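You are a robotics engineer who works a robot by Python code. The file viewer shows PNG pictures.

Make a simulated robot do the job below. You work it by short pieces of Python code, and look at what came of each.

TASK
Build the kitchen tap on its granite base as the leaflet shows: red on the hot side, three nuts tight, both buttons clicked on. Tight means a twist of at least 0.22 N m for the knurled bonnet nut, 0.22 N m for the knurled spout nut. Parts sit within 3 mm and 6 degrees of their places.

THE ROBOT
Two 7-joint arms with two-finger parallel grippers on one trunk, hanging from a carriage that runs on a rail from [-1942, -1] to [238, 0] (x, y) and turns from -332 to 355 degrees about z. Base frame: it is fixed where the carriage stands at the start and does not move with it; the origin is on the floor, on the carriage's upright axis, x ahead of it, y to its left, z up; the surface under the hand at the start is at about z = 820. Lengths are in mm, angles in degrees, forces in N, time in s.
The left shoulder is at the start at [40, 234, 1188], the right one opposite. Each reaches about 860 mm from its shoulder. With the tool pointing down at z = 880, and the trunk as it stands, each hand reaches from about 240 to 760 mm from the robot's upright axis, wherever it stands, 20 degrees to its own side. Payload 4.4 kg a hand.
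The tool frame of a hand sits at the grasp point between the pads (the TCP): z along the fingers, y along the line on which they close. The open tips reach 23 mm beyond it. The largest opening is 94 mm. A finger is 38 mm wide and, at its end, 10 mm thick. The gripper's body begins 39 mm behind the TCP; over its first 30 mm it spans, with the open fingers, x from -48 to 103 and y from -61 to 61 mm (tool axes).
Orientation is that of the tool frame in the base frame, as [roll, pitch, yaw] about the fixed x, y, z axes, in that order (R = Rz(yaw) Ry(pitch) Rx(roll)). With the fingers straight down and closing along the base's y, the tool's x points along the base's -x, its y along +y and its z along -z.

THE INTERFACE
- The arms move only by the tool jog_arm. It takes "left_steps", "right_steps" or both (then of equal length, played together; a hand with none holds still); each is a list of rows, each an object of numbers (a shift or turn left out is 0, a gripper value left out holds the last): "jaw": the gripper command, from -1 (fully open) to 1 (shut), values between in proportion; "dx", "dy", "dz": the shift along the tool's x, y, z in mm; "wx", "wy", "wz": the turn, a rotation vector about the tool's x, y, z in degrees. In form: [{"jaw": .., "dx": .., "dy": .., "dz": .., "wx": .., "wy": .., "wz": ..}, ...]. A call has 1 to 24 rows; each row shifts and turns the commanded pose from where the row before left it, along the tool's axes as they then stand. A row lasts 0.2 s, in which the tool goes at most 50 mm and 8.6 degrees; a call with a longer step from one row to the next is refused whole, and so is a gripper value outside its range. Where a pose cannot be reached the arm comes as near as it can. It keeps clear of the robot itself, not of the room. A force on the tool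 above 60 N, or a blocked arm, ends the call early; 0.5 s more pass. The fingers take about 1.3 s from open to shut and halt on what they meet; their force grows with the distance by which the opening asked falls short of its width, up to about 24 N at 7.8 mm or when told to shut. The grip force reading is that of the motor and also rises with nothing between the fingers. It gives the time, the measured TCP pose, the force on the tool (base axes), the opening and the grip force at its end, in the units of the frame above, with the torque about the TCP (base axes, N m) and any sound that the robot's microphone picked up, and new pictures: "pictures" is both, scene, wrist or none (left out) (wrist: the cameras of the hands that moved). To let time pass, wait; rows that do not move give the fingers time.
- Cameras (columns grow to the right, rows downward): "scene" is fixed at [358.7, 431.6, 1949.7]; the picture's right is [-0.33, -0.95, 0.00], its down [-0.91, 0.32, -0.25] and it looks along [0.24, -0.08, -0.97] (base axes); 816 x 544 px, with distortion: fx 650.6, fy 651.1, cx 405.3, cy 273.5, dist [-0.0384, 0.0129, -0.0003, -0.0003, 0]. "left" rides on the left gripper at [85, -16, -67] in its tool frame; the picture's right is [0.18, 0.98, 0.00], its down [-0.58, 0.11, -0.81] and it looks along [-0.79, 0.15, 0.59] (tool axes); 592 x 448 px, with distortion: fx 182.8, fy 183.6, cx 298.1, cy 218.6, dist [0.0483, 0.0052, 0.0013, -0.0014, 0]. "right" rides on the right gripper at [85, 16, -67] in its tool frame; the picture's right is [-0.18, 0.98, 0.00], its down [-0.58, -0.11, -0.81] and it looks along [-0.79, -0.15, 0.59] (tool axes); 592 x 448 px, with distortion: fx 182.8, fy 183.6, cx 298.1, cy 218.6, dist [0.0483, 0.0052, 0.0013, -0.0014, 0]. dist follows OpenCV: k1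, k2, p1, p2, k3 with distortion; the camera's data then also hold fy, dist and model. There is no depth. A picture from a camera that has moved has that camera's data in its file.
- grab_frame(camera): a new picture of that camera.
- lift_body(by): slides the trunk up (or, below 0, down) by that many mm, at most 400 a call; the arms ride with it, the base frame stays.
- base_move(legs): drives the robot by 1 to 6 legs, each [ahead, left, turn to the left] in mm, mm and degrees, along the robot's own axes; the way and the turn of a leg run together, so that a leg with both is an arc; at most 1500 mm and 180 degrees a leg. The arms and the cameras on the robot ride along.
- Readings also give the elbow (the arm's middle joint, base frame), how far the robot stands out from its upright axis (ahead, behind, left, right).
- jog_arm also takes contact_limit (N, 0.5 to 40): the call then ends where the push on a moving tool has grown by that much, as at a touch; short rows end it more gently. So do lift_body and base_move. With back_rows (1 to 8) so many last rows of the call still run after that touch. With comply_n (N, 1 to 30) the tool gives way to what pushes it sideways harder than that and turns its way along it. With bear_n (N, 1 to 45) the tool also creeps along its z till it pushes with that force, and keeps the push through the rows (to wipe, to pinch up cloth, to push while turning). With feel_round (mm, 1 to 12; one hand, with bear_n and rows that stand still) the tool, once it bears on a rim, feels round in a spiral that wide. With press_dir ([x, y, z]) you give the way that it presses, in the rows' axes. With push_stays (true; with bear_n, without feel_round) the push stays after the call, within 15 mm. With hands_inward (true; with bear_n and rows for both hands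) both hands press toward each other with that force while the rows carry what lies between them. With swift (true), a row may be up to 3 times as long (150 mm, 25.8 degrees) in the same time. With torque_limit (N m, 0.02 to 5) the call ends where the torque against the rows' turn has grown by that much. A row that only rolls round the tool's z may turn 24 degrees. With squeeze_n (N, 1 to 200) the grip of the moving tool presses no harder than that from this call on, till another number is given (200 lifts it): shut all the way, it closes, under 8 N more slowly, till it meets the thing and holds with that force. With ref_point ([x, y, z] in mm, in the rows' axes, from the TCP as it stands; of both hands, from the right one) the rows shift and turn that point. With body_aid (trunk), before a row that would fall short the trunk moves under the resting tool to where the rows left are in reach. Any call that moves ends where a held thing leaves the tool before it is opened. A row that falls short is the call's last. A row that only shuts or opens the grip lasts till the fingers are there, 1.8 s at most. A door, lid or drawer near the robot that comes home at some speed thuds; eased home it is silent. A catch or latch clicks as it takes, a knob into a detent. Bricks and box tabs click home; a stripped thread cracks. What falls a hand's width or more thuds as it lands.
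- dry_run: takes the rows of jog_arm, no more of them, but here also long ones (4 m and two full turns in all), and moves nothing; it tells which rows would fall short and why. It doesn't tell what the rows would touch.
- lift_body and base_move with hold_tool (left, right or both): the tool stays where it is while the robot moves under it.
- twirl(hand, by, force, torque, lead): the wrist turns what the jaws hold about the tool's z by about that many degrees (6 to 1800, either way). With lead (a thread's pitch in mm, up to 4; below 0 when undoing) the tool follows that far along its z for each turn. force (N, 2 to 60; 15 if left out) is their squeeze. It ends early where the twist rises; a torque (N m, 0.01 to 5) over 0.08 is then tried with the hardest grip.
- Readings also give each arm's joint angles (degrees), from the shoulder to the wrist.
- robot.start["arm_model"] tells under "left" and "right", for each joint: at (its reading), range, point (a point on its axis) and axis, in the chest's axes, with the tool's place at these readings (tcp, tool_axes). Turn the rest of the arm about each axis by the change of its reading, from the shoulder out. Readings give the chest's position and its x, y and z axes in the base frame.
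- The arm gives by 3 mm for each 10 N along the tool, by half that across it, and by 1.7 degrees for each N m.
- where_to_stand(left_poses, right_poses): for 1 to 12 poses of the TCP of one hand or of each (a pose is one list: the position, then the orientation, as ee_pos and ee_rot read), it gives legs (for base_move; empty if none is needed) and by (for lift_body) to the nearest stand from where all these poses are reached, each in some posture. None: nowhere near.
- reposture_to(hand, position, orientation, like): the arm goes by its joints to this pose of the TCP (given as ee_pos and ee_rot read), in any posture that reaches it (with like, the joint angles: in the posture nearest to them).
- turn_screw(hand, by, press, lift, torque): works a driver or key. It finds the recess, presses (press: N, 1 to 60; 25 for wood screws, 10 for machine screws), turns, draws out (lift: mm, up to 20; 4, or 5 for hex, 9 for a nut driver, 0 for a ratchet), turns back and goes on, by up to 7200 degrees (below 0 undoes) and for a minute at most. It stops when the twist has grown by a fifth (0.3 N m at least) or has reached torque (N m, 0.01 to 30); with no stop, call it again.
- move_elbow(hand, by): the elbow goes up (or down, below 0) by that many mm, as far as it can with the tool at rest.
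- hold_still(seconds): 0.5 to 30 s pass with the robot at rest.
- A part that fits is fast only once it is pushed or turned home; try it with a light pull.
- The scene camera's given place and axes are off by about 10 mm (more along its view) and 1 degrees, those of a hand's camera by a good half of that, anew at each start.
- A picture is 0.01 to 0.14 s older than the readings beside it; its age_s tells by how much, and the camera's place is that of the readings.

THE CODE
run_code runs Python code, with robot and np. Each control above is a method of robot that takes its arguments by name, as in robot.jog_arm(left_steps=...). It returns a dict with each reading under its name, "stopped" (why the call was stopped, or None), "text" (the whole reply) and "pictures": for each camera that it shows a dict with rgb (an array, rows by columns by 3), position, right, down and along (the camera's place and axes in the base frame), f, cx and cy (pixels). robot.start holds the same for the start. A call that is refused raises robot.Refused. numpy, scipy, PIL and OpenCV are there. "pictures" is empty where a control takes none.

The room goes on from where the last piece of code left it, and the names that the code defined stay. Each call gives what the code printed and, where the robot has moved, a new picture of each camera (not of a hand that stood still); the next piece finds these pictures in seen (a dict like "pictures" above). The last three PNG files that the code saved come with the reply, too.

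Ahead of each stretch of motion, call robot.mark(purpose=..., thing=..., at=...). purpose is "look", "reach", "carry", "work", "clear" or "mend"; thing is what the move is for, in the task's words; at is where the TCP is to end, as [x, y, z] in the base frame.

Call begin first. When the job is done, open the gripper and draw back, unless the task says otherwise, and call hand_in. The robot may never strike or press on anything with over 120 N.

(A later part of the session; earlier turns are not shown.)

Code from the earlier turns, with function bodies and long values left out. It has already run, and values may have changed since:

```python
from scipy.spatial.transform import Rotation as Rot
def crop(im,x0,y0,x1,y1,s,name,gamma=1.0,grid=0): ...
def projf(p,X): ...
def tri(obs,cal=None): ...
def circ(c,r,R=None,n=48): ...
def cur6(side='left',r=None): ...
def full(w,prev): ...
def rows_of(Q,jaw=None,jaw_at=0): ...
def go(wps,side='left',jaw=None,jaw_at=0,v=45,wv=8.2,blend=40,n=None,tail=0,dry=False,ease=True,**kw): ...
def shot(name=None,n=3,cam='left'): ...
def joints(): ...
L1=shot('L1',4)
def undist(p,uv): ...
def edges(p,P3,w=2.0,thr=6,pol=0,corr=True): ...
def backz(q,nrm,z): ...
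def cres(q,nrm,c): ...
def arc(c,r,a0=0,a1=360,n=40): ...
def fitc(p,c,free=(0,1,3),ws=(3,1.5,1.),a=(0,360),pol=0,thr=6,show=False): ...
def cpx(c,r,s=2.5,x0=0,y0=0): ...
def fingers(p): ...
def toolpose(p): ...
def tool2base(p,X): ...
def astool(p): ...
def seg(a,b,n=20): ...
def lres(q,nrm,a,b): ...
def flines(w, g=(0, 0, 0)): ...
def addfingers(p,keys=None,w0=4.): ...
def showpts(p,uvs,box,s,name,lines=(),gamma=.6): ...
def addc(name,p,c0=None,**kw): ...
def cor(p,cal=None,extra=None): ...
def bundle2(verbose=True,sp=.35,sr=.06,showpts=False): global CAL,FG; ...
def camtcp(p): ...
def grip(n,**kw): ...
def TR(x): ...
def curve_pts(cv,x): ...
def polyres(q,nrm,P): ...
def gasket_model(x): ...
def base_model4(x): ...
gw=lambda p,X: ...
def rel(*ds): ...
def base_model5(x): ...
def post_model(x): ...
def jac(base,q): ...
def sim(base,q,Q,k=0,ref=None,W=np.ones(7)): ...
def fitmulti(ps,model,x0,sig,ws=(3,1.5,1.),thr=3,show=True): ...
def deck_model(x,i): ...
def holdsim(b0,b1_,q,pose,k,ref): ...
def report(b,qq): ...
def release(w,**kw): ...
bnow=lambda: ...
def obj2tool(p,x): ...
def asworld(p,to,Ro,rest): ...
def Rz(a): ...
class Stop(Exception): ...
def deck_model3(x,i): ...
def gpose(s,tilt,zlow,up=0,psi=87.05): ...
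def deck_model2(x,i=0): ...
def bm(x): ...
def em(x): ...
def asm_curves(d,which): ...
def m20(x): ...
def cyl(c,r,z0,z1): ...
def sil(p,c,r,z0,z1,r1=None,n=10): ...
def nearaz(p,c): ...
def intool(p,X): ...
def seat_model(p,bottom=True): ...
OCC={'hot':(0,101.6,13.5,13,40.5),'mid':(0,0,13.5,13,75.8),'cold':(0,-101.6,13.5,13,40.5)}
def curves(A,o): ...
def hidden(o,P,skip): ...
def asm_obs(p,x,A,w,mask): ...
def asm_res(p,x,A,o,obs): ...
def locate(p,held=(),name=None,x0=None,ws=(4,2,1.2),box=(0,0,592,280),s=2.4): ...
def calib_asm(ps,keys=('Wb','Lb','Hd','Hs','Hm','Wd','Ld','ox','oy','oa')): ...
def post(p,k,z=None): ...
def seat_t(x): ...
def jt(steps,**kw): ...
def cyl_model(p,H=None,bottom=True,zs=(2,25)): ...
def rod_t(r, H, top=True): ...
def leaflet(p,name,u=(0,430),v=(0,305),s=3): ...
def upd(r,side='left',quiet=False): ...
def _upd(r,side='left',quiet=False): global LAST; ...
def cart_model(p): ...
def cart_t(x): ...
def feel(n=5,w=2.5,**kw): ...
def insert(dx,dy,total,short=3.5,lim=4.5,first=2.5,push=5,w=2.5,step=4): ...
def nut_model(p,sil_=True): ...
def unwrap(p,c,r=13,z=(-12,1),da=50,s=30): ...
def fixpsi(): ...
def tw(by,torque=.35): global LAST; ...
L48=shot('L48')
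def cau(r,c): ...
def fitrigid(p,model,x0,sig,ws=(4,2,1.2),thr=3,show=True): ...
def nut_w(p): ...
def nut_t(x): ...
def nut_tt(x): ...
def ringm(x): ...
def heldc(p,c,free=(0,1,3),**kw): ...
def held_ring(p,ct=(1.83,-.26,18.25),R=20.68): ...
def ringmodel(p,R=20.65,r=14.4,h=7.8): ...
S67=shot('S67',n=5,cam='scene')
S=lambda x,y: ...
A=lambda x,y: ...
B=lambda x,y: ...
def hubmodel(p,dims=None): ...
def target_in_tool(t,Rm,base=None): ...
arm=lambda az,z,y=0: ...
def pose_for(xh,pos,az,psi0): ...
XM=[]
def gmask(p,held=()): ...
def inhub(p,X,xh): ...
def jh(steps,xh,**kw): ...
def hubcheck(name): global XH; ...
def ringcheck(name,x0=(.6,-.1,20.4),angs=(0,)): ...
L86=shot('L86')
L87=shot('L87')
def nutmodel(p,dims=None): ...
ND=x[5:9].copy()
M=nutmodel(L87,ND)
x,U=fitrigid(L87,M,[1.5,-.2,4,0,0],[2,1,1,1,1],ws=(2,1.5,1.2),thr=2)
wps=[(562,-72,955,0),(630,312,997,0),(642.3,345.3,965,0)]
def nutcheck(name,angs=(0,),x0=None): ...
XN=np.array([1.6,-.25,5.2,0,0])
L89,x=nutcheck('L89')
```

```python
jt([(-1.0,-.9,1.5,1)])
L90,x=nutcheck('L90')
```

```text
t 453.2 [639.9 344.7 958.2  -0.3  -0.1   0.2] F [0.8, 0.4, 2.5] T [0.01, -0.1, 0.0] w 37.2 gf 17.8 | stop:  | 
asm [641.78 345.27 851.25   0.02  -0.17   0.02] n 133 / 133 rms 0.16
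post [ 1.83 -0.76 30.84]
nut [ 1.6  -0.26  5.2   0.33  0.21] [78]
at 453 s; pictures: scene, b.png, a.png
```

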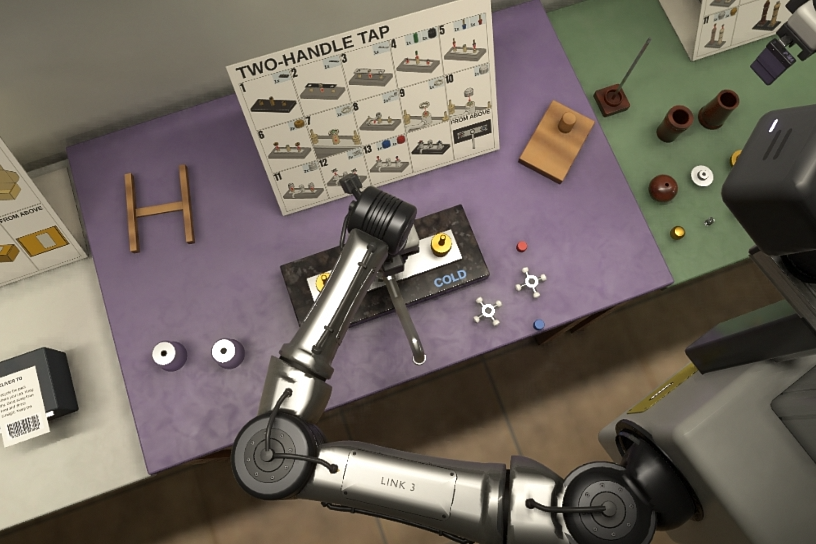

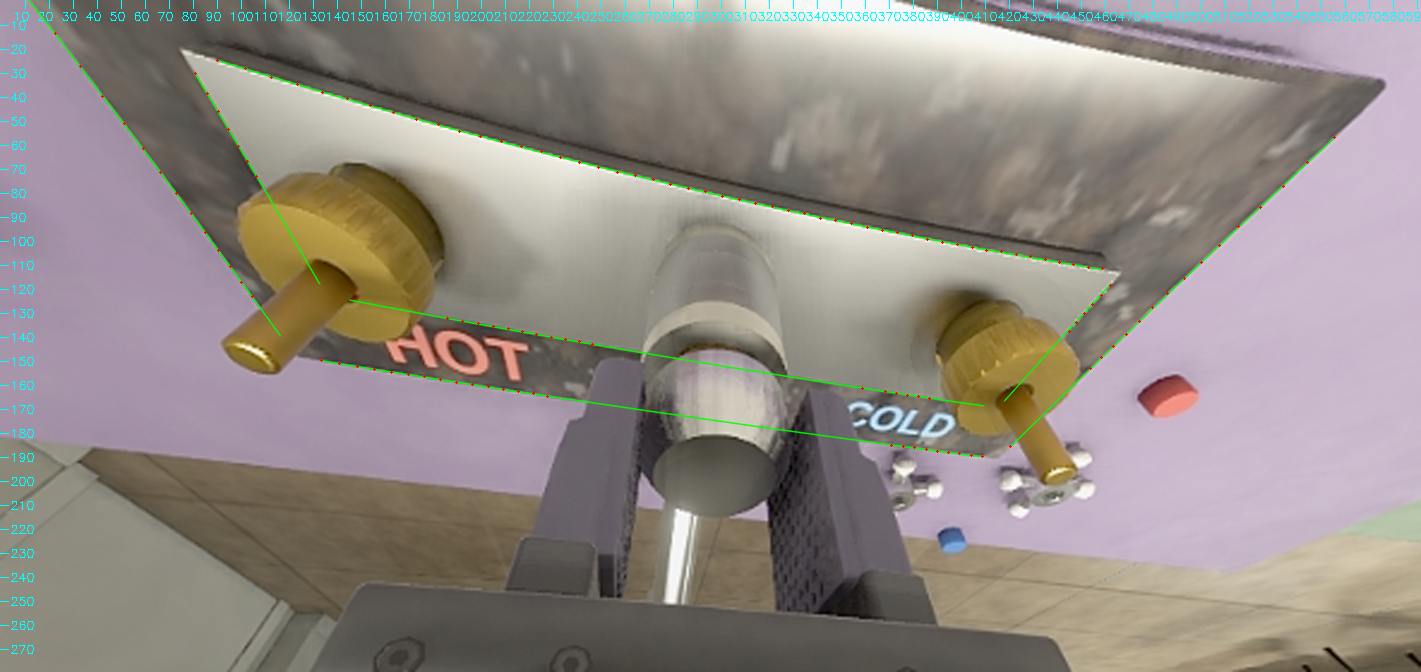

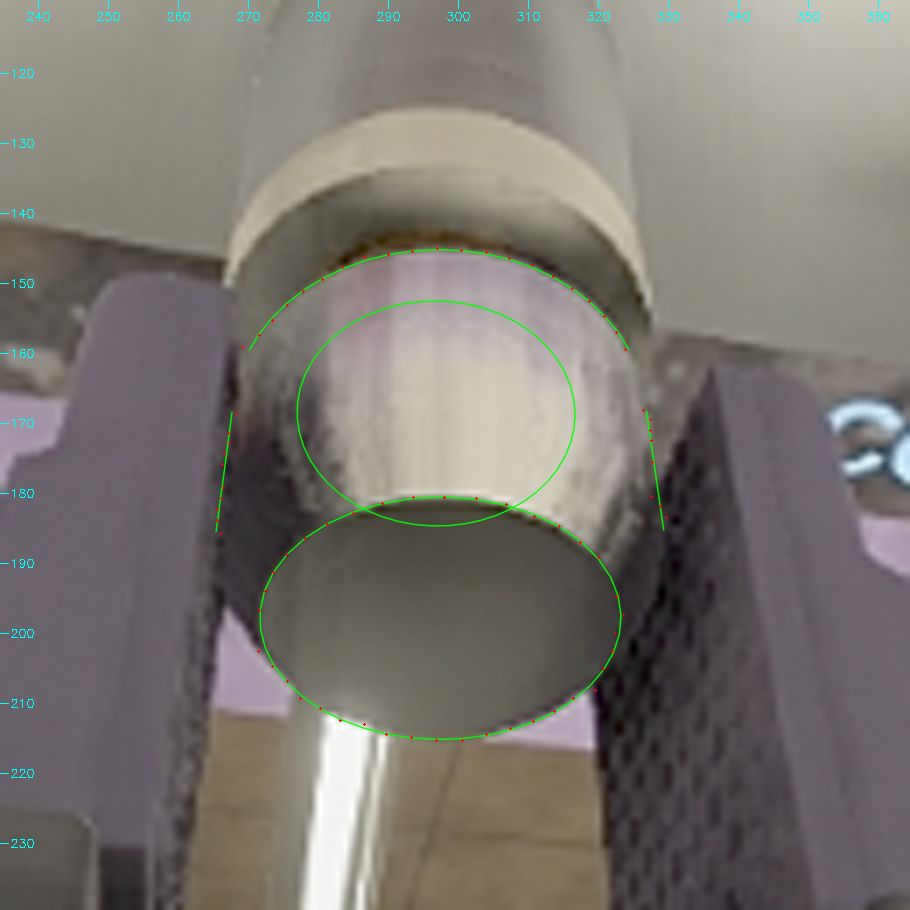

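```python
s=(67+6.5)/(67+5.2); ND=ND*s; XN=np.array([85-(85-1.6)*s,-16+(15.74)*s,6.5,0,0]); print(XN,ND)
r=jt([(1.4,-.5,0,1),(0,0,3,2)],contact_limit=8)
L91,x=nutcheck('L91',angs=(-4,0,4))
```

```text
[0.1  0.02 6.5  0.   0.  ] [19.42 15.09 24.42  6.11]
t 454.0 [641.5 345.3 953.8  -0.4  -0.2   0.3] F [1.3, -1.3, 4.5] T [-0.05, 0.02, 0.04] w 37.2 gf 17.6 | stop:  | 
asm [643.54 345.01 850.99   0.    -0.07   0.04] n 133 / 133 rms 0.18
post [ 0.84  0.2  28.11]
nut [ 0.7  -0.08  6.69 -0.28  0.53] [78, 78, 78]
at 454 s; pictures: scene, b.png, a.png
```

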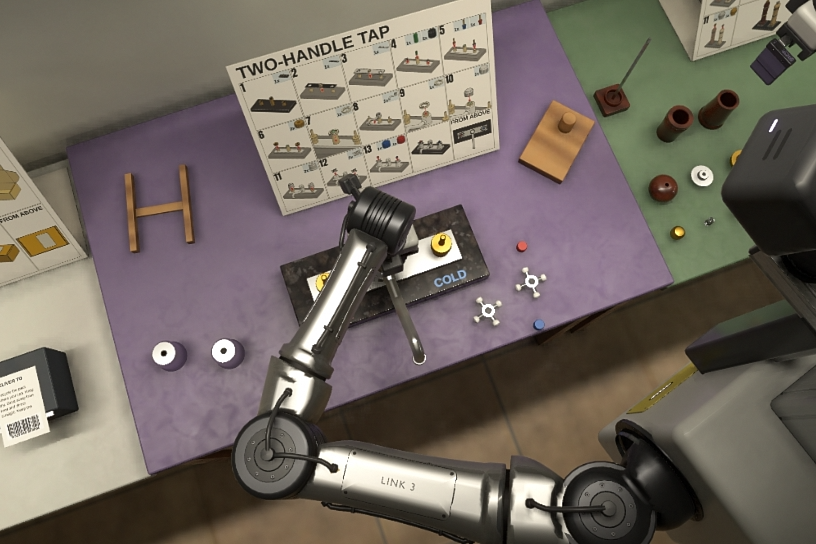

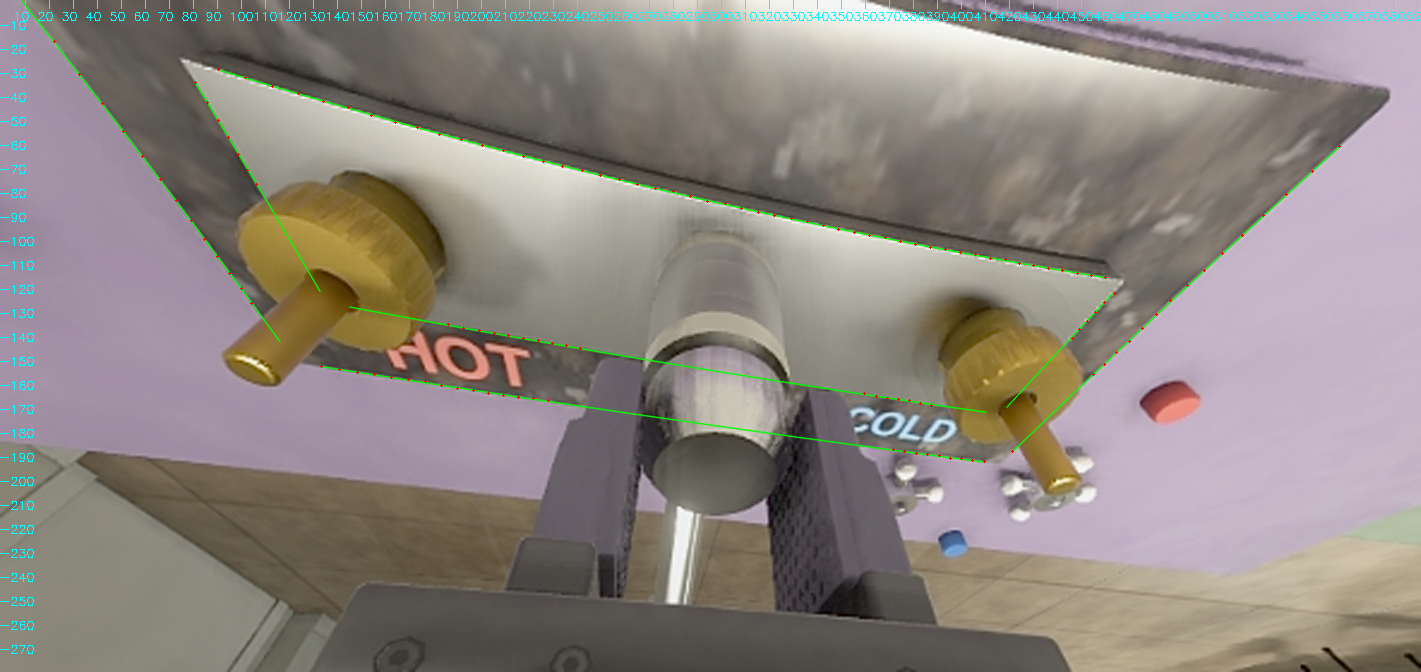

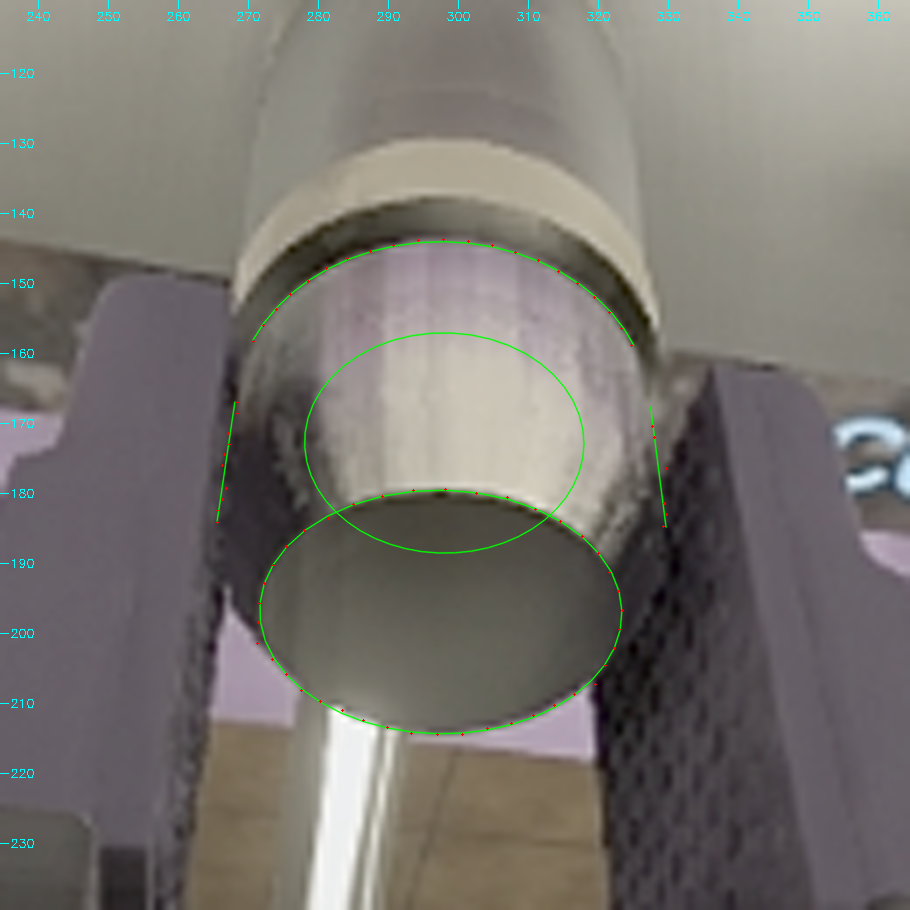

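```python
robot.mark(purpose='work',thing='spout nut',at=[642,345,948])
r=tw(1800); print(r['stopped']); print(cur6())
```

```text
t 512.9 [642.6 344.9 950.7 -20.6   0.3   0.1] F [-0.1, -0.7, 0.5] T [-0.03, -0.01, 0.0] w 57.1 gf 0.0 | stop:  | fingers rolled: 920.0 ; strokes: 6
[64.0, 47.4, -67.7, 111.2, 74.5, -98.2, -156.4]
None
[642.6 344.9 950.7 -20.6   0.3   0.1]
at 513 s; pictures: scene, left
```

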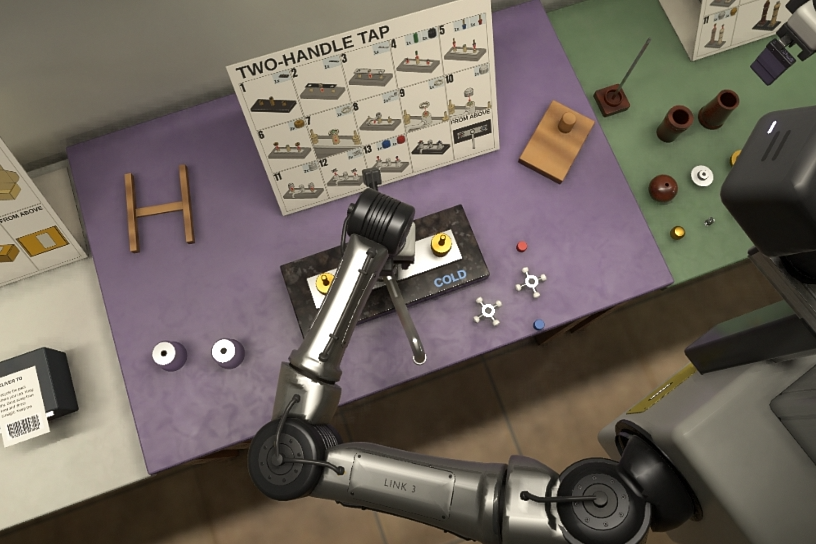

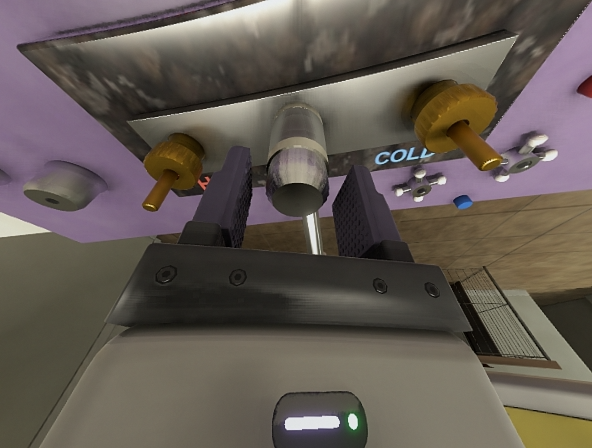

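```python
def nutcheck(name,angs=(0,),x0=None):
    p=shot(name); XM[:]=[intool(p,np.array([[x,y,z] for x in(620,455) for y in(334,357) for z in (880,955)],float))]
    x0=XN if x0 is None else np.array(x0,float)
    locate(p,held=[(x0[0],x0[1],20,x0[2],x0[2]+25)],name='b.png'); XM[:]=[]
    m=post(p,'mid'); print('post',intool(p,m))
    M=nutmodel(p,ND); mt=intool(p,m)
    x,U=fitrigid(p,M,[mt[0],mt[1],x0[2],0,0],[.3,.3,5,2,2],ws=(4,2,1.2),thr=2); print('nut top above post',mt[2]-x[2])
    showpts(p,U,(235,90,365,240),7,'a.png',[P for P,_ in M(x)]+[circ(m,13)])
    return p,x
L92,x=nutcheck('L92')
```

```text
asm [644.13 344.94 849.48  -0.05  -0.12   0.01] n 121 / 121 rms 0.18
post [-0.87  0.24 23.74]
rigid [-0.9  -0.04  6.22  0.15 -0.18] n 79 / 82 rms 0.22
nut top above post 17.52129551963564
at 513 s; pictures: b.png, a.png
```

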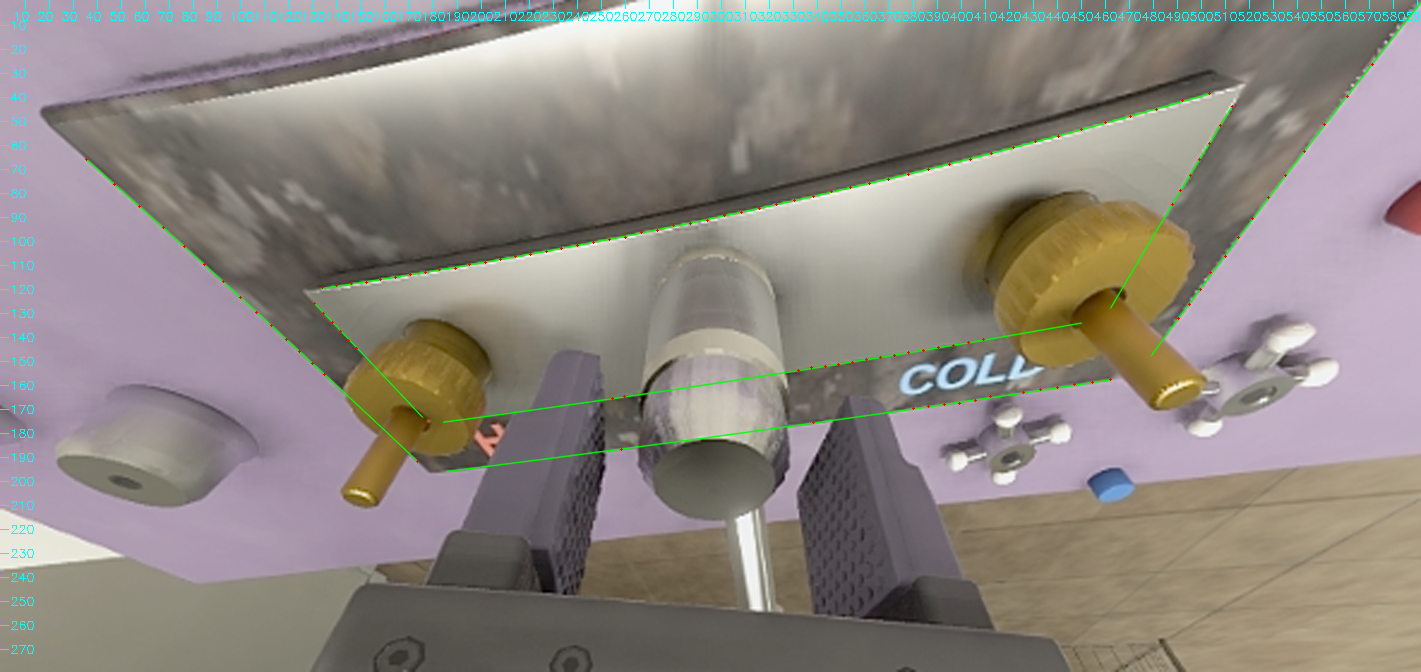

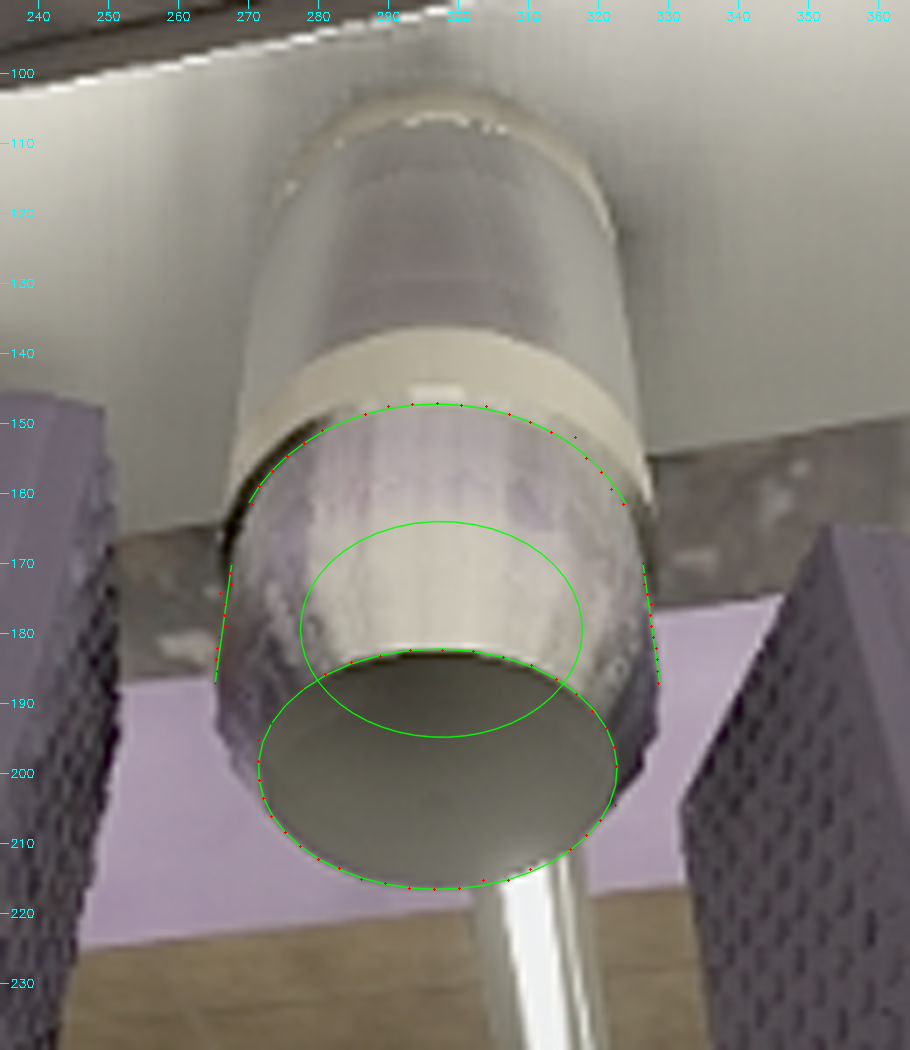

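```python
r=tw(1080); print(r['stopped']); print(cur6())
L93,x=nutcheck('L93')
```

```text
t 582.1 [643.8 346.  946.1 116.2   0.1  -0.1] F [0.5, -0.2, 0.2] T [-0.01, -0.01, -0.02] w 56.8 gf 0.0 | stop: the twist at the wrist rose to the torque asked for | fingers rolled: 757.0 ; strokes: 7 ; stopped: the twist at the wrist rose to the torque asked for
[53.0, 43.0, -53.0, 111.0, 67.9, -107.6, -23.0]
the twist at the wrist rose to the torque asked for
[643.8 346.  946.1 116.2   0.1  -0.1]
code119:7: RuntimeWarning: invalid value encountered in cast
  mm=np.zeros_like(m); cv2.fillConvexPoly(mm,cv2.convexHull(np.round(projf(q,P)).astype(np.int32)),1); m|=cv2.dilate(mm,np.ones((7,7),np.uint8))
asm [644.01 343.94 850.87   0.     0.06  -0.05] n 63 / 63 rms 0.17
post [-0.9  -0.26 20.17]
rigid [-0.85 -0.06  4.71 -0.27 -0.14] n 76 / 81 rms 0.24
nut top above post 15.452571222789247
at 582 s; pictures: scene, left, b.png, a.png
```

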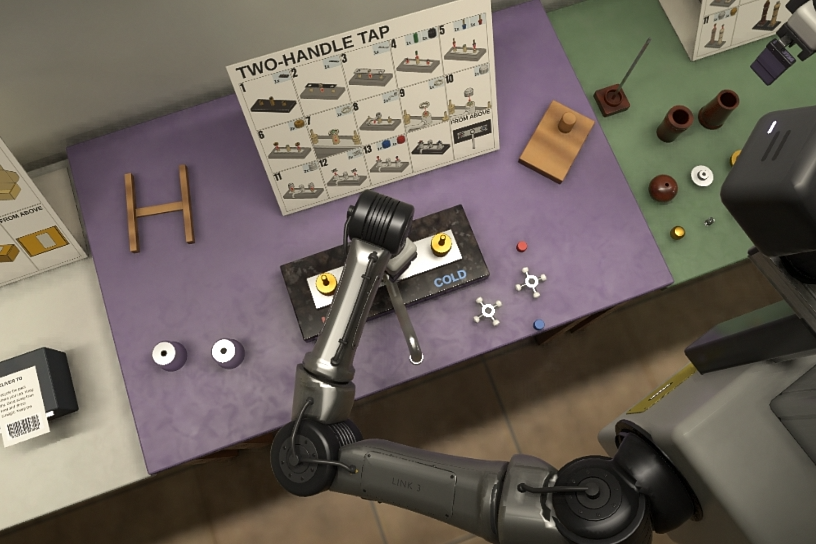

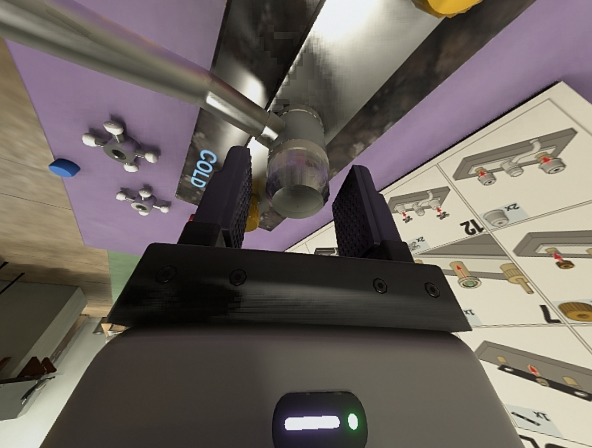

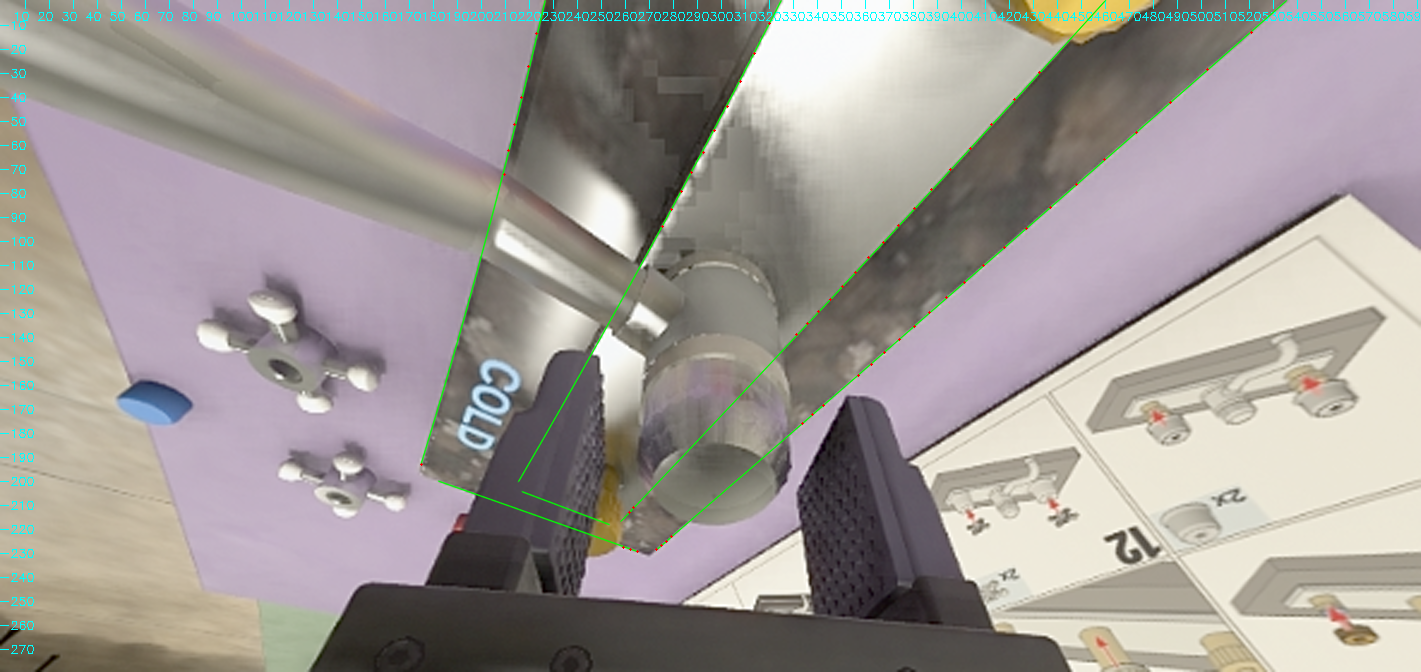

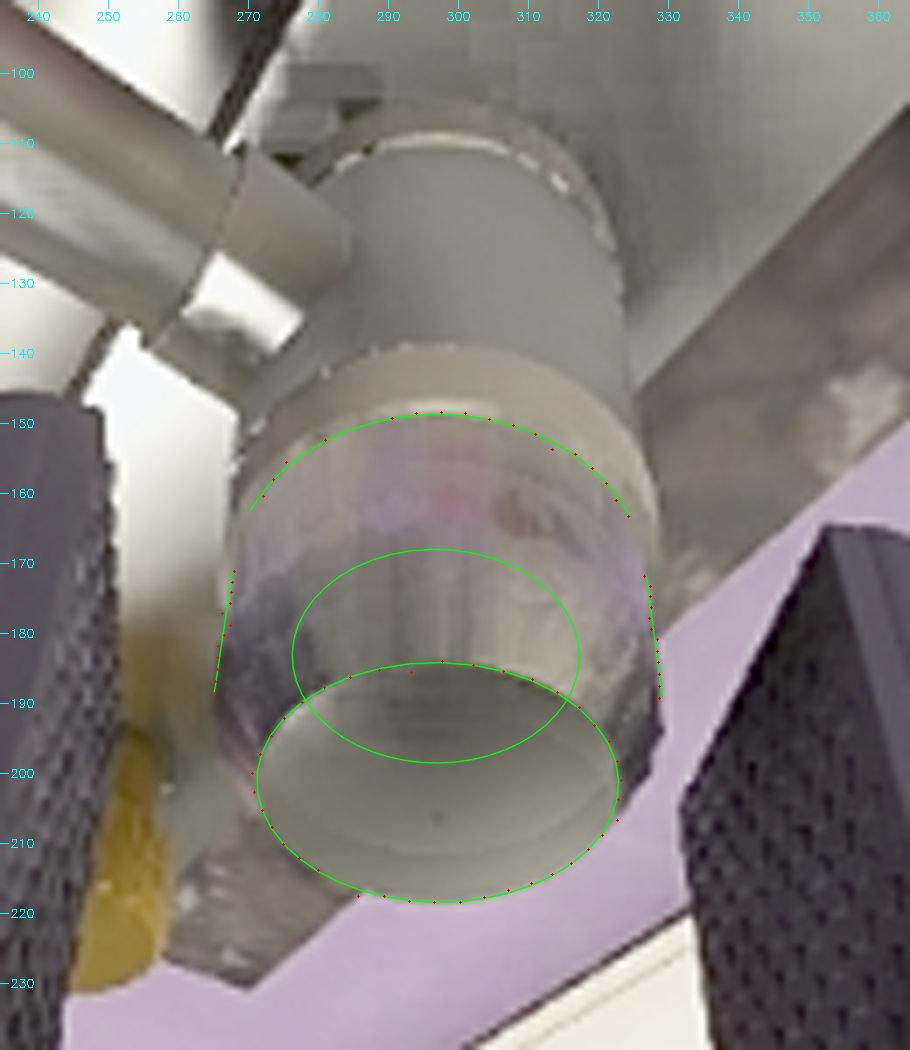

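```python
S93=shot('S93',n=5,cam='scene')
# spout centre line in the hub frame from its resting pose (points triangulated on the table)
pts=[(S(240,205),A(655,685),B(800,440))]
P=tri([(S67,S(236,207)),(L1,A(668,680)),(L48,B(800,438))]); print('bend start',P)
d=P-np.array([641,23,859.5]); rr=np.hypot(d[0],d[1]); t=np.radians(11.3); print('hub frame',rr*np.cos(t)-d[2]*np.sin(t), rr*np.sin(t)+d[2]*np.cos(t))
def spline(az,tilt=1):
    pr=np.array([[21,-19],[30,-19],[61,-13.5],[rr*np.cos(t)-d[2]*np.sin(t), rr*np.sin(t)+d[2]*np.cos(t)],[172,20]]); a=np.radians(az)
    return [np.c_[643.7+pr[:,0]*np.cos(a)-s*np.sin(a),345+pr[:,0]*np.sin(a)+s*np.cos(a),909+pr[:,1]] for s in(-9,9)]
showpts(S93,[],(370,260,450,370),10,'a.png',spline(180))
print(projf(cor(S93),np.array([643.7,243.7,935.])),projf(cor(S93),np.array([643.7,446.9,935.])))
crop(S93,300,220,470,310,7,'b.png',1)
```

```text
bend start [783.91  37.86 862.54]
hub frame 140.2961983308295 31.13612552263897
[442.68 236.96] [323.67 277.9 ]
at 582 s; pictures: a.png, b.png
```

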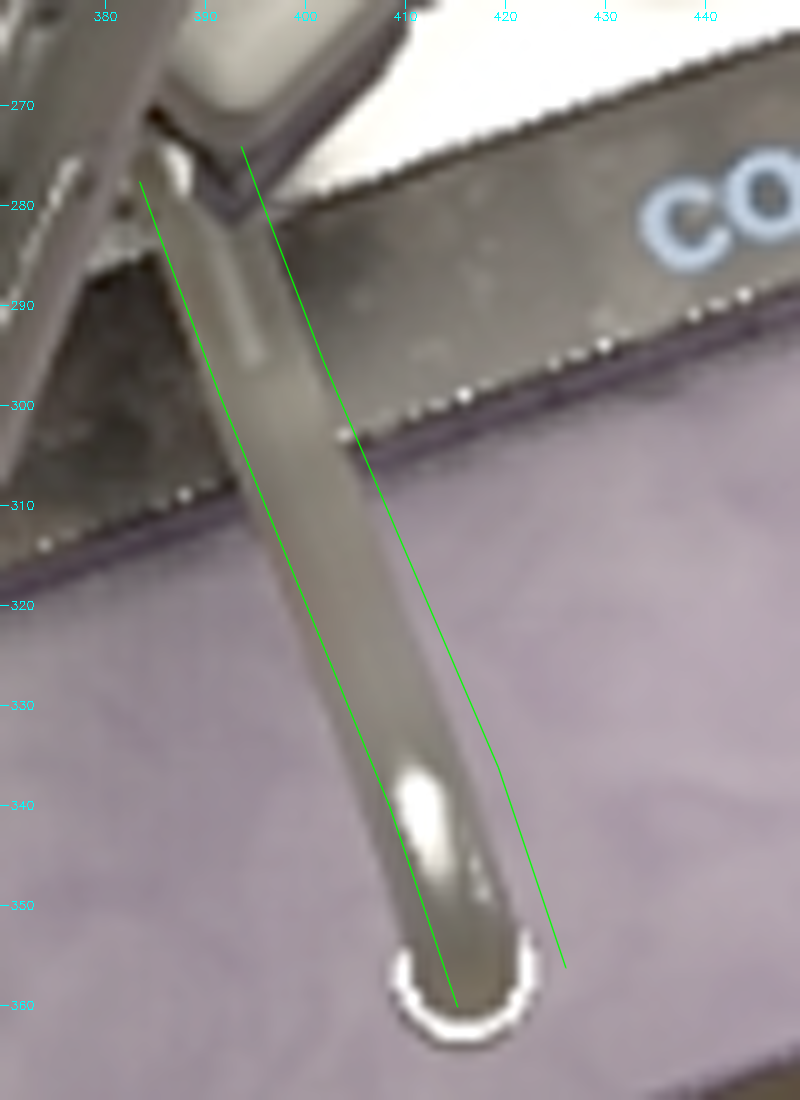

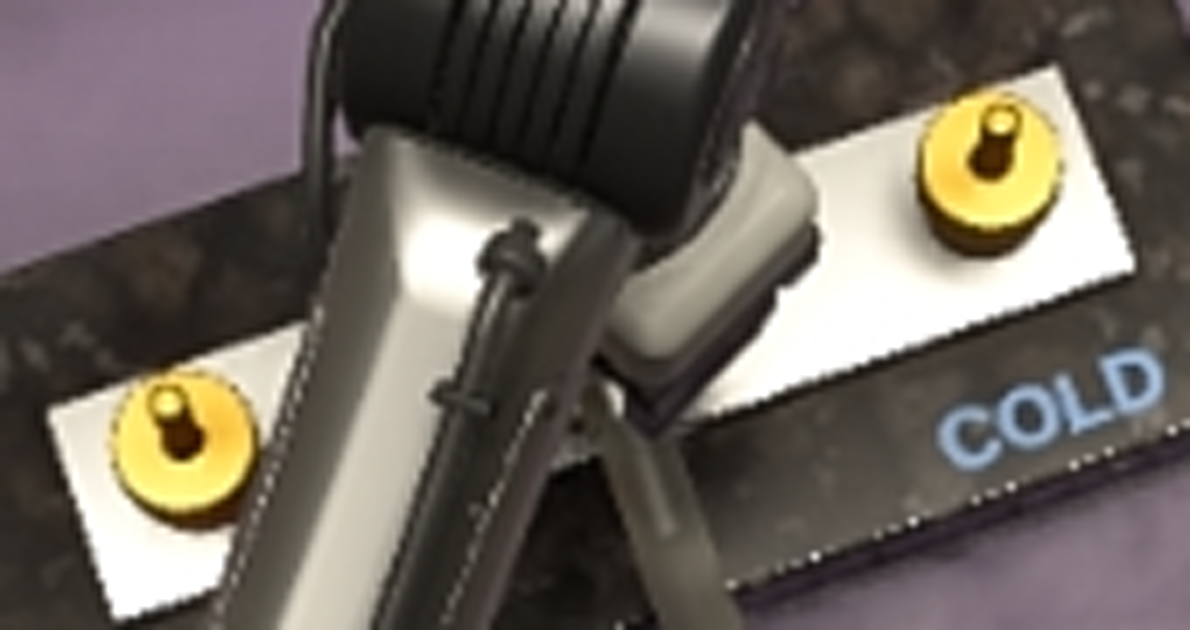

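```python
OCC['hub']=(0,0,22,13,92)
robot.mark(purpose='mend',thing='spout',at=[530,345.2,941])
wps=[(643,346,985,125,0,0),(545,345.2,990,178),(530,345.2,942,180)]
go(wps,jaw=40,jaw_at=3,blend=[15,25],v=35,dry=True)
go(wps,jaw=40,jaw_at=3,blend=[15,25],v=35); joints()
L94=shot('L94')
XM[:]=[]
locate(L94,held=[(0,0,12,-30,40),(30,0,12,-30,20),(-30,0,12,10,50),(-60,0,12,20,60)],name='b.png',box=(0,0,592,300))
for r_ in (0,114): print(r_,intool(L94,curve_pts(np.array([[-r_,0,74.]]),L94['asm'])[0]))
```

```text
11 rows: every row is in reach
t 584.8 [530.  343.8 942.9 179.7  -0.1  -0.3] F [-0.1, -0.8, -0.6] T [0.04, 0.02, -0.02] w 39.7 gf 0.0 | stop:  | 
[53.6, 59.3, -62.5, 132.5, 73.5, -98.4, 52.4] elbow [306.2, 581.3, 1068.0] chest [235.0, 0.6, 1181.7] [237.6, -1.2, 14.8]
asm [643.26 344.87 851.93  -0.01  -0.     0.22] n 59 / 59 rms 0.15
0 [-114.55    2.09   17.32]
114 [-0.56  1.69 17.28]
at 585 s; pictures: scene, left, b.png
```

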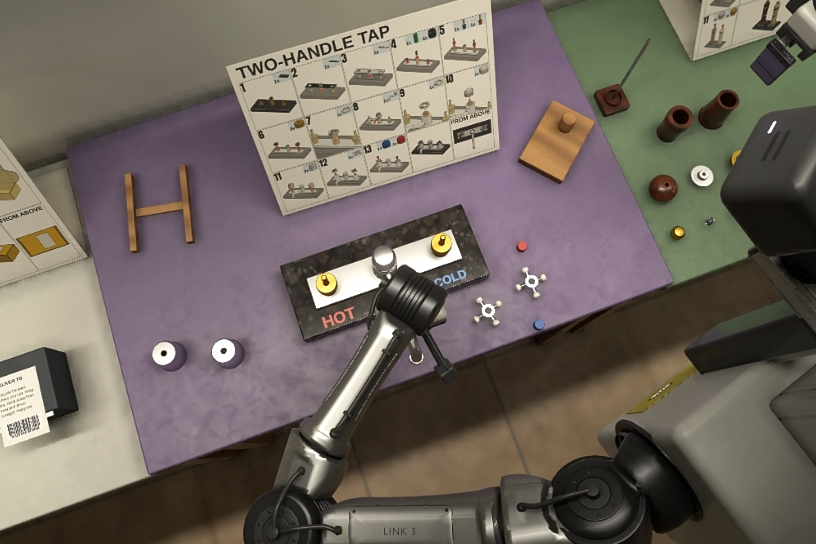

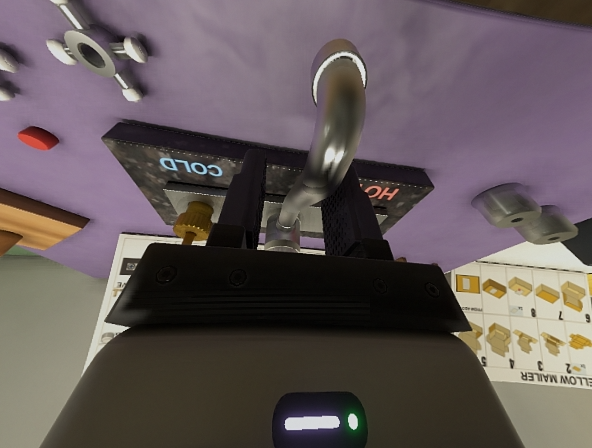

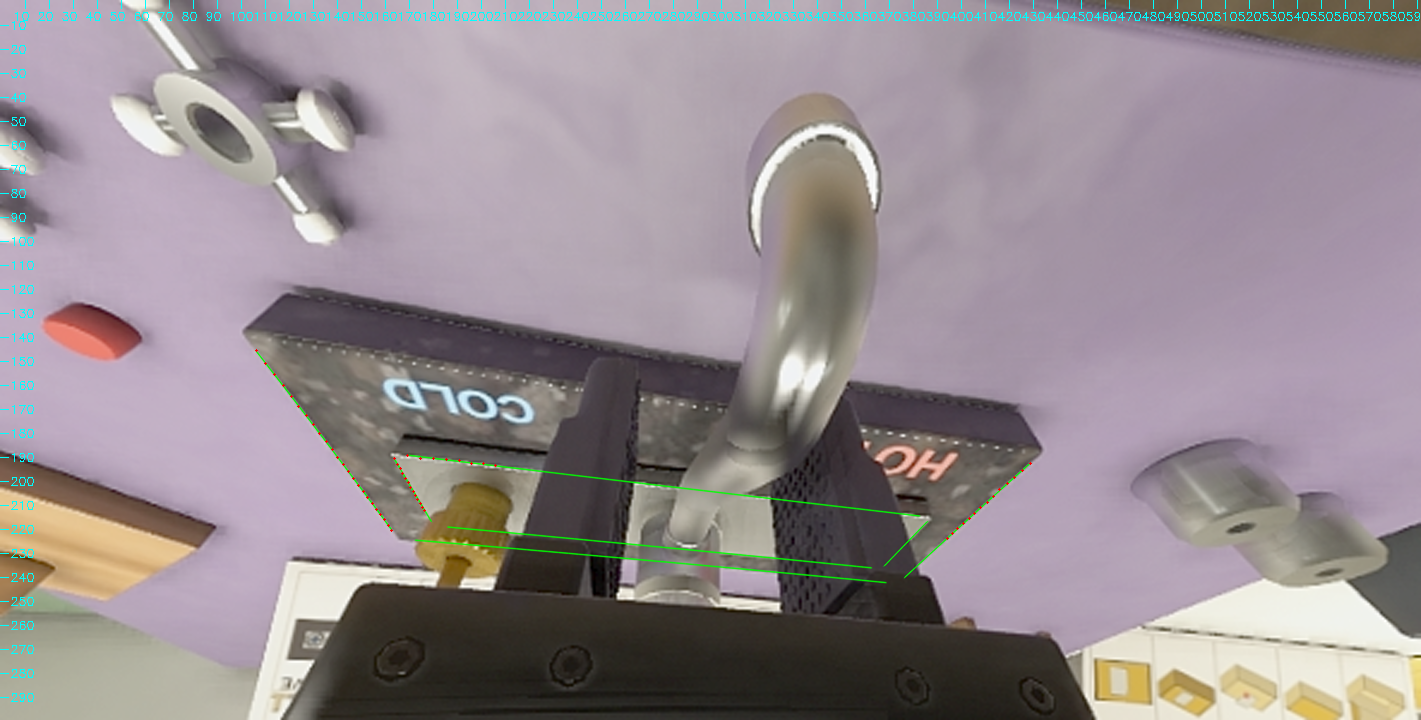

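```python
r=upd(robot.jog_arm(left_steps=[{'jaw':1-w/47.} for w in (33,29,26,24,22.3,22.3)],squeeze_n=8))
S95=shot('S95',n=5,cam='scene'); L95=shot('L95')
showpts(S95,[],(390,320,450,380),12,'a.png',spline(180)+[circ([643.7-172,345,912],11.5)])
crop(L95,220,20,400,260,4,'b.png',.8)
```

```text
t 587.0 [528.  343.7 942.  179.6  -0.1  -0.4] F [0.9, 3.4, -0.4] T [0.03, -0.01, -0.04] w 23.0 gf 1.4 | stop:  |
at 587 s; pictures: scene, left, a.png, b.png
```

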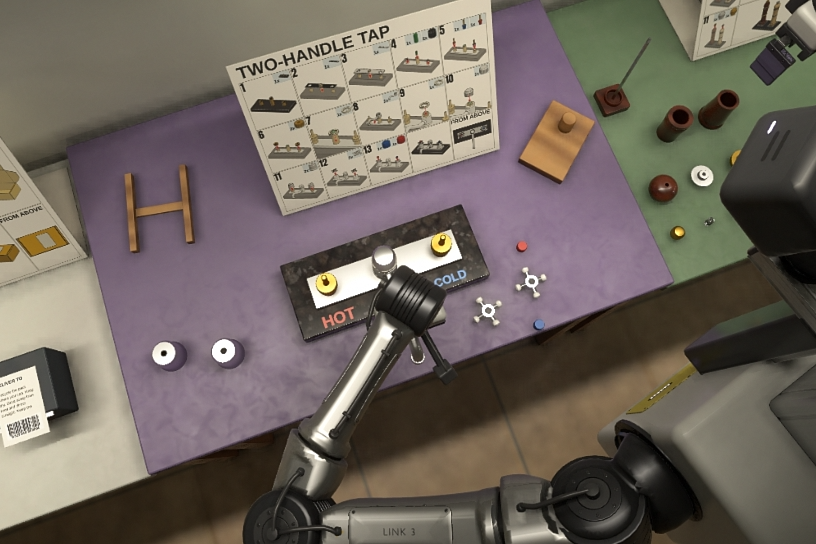

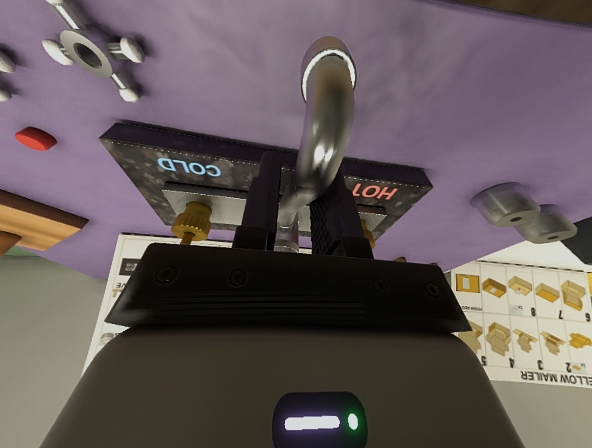

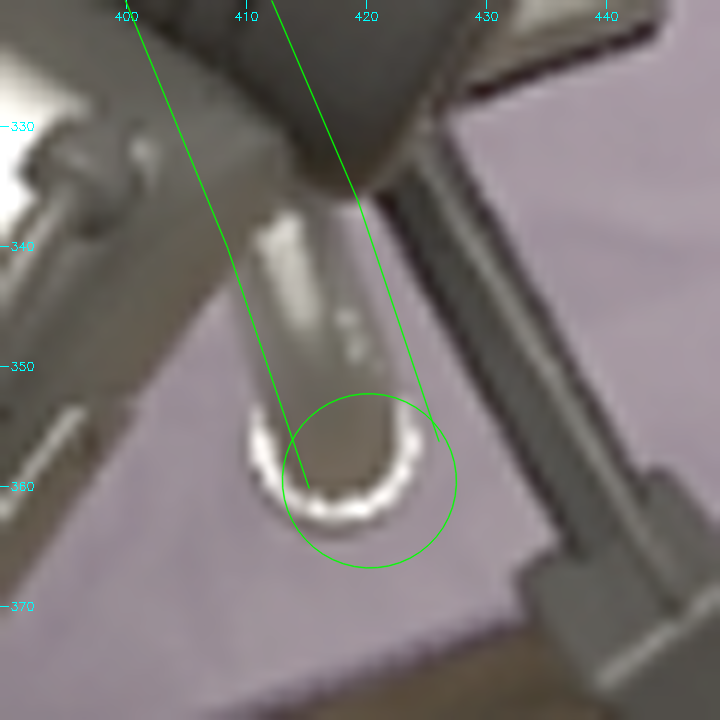

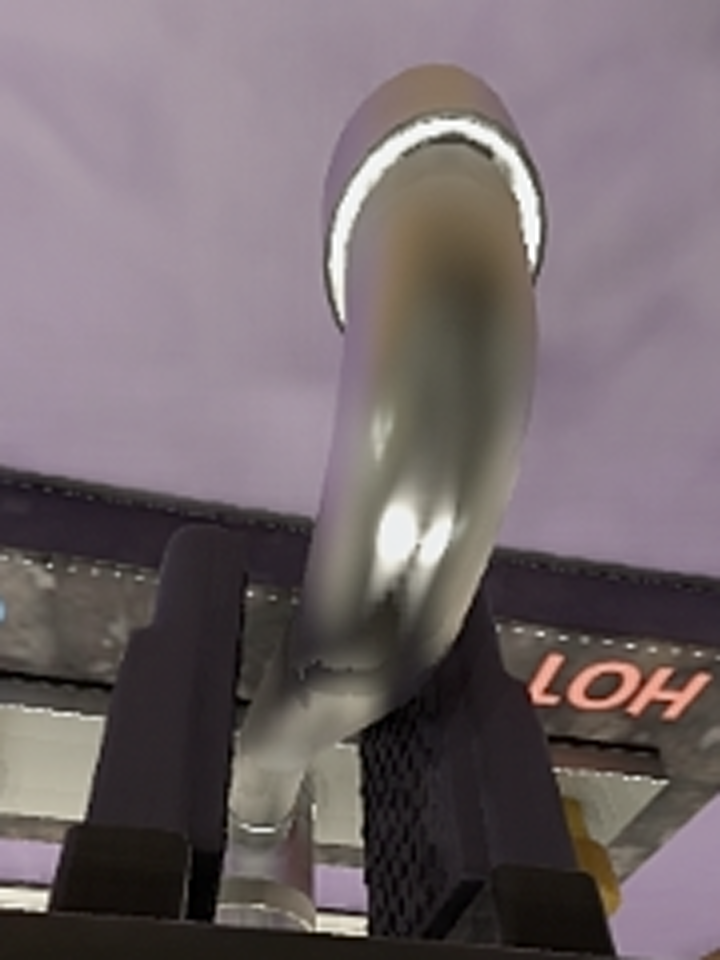

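```python
for k in range(4):
    r=robot.hold_still(seconds=1); LAST=r; print(r['t'],r['left_mean force'],r['left_wrist_torque'],r['left_grip_width'],r['left_gripper_force'])
L96=shot('L96')
def aer(p):
    locate(p,held=[(0,0,12,-30,40),(30,0,12,-30,20),(-30,0,12,10,50),(-60,0,12,20,60)])
    best=None
    for y in (345,348,351):
        c,u=fitc(p,[476,y,912,11.3],free=(0,1,3),ws=(4,2,1),a=(70,290),thr=8)
        if best is None or len(u)>len(best[1]): best=(c,u)
    c,u=best; h=post(p,'mid'); print(p['name'],c,len(u),'az',np.degrees(np.arctan2(c[1]-h[1],h[0]-c[0]))+p['asm'][5])
    return c,u
for p in (L94,L95,L96): c,u=aer(p)
showpts(L96,[u],(280,20,380,130),8,'a.png',[circ(c[:3],c[3])])
```

```text
588.0 [0.83, 3.12, -0.27] [0.01, -0.01, -0.07] 23.2 1.4
589.0 [0.49, 2.7, -0.26] [0.01, -0.03, -0.07] 23.2 1.5
590.0 [0.53, 2.34, -0.59] [0.03, 0.0, -0.04] 23.2 0.9
591.0 [0.61, 2.6, -0.33] [0.04, 0.01, -0.07] 23.2 1.1
asm [643.26 344.87 851.93  -0.01  -0.     0.22] n 59 / 59 rms 0.15
L94 [474.83 349.53 912.    10.54] 30 az 1.906656234594482
asm [642.35 345.09 852.54   0.02   0.01   0.04] n 79 / 79 rms 0.18
L95 [474.59 347.16 912.    10.56] 32 az 0.7575647674005824
asm [642.51 344.85 852.49  -0.01   0.02   0.1 ] n 79 / 80 rms 0.17
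L96 [474.5  346.52 912.    10.54] 33 az 0.7093728953856802
at 591 s; pictures: scene, a.png
```

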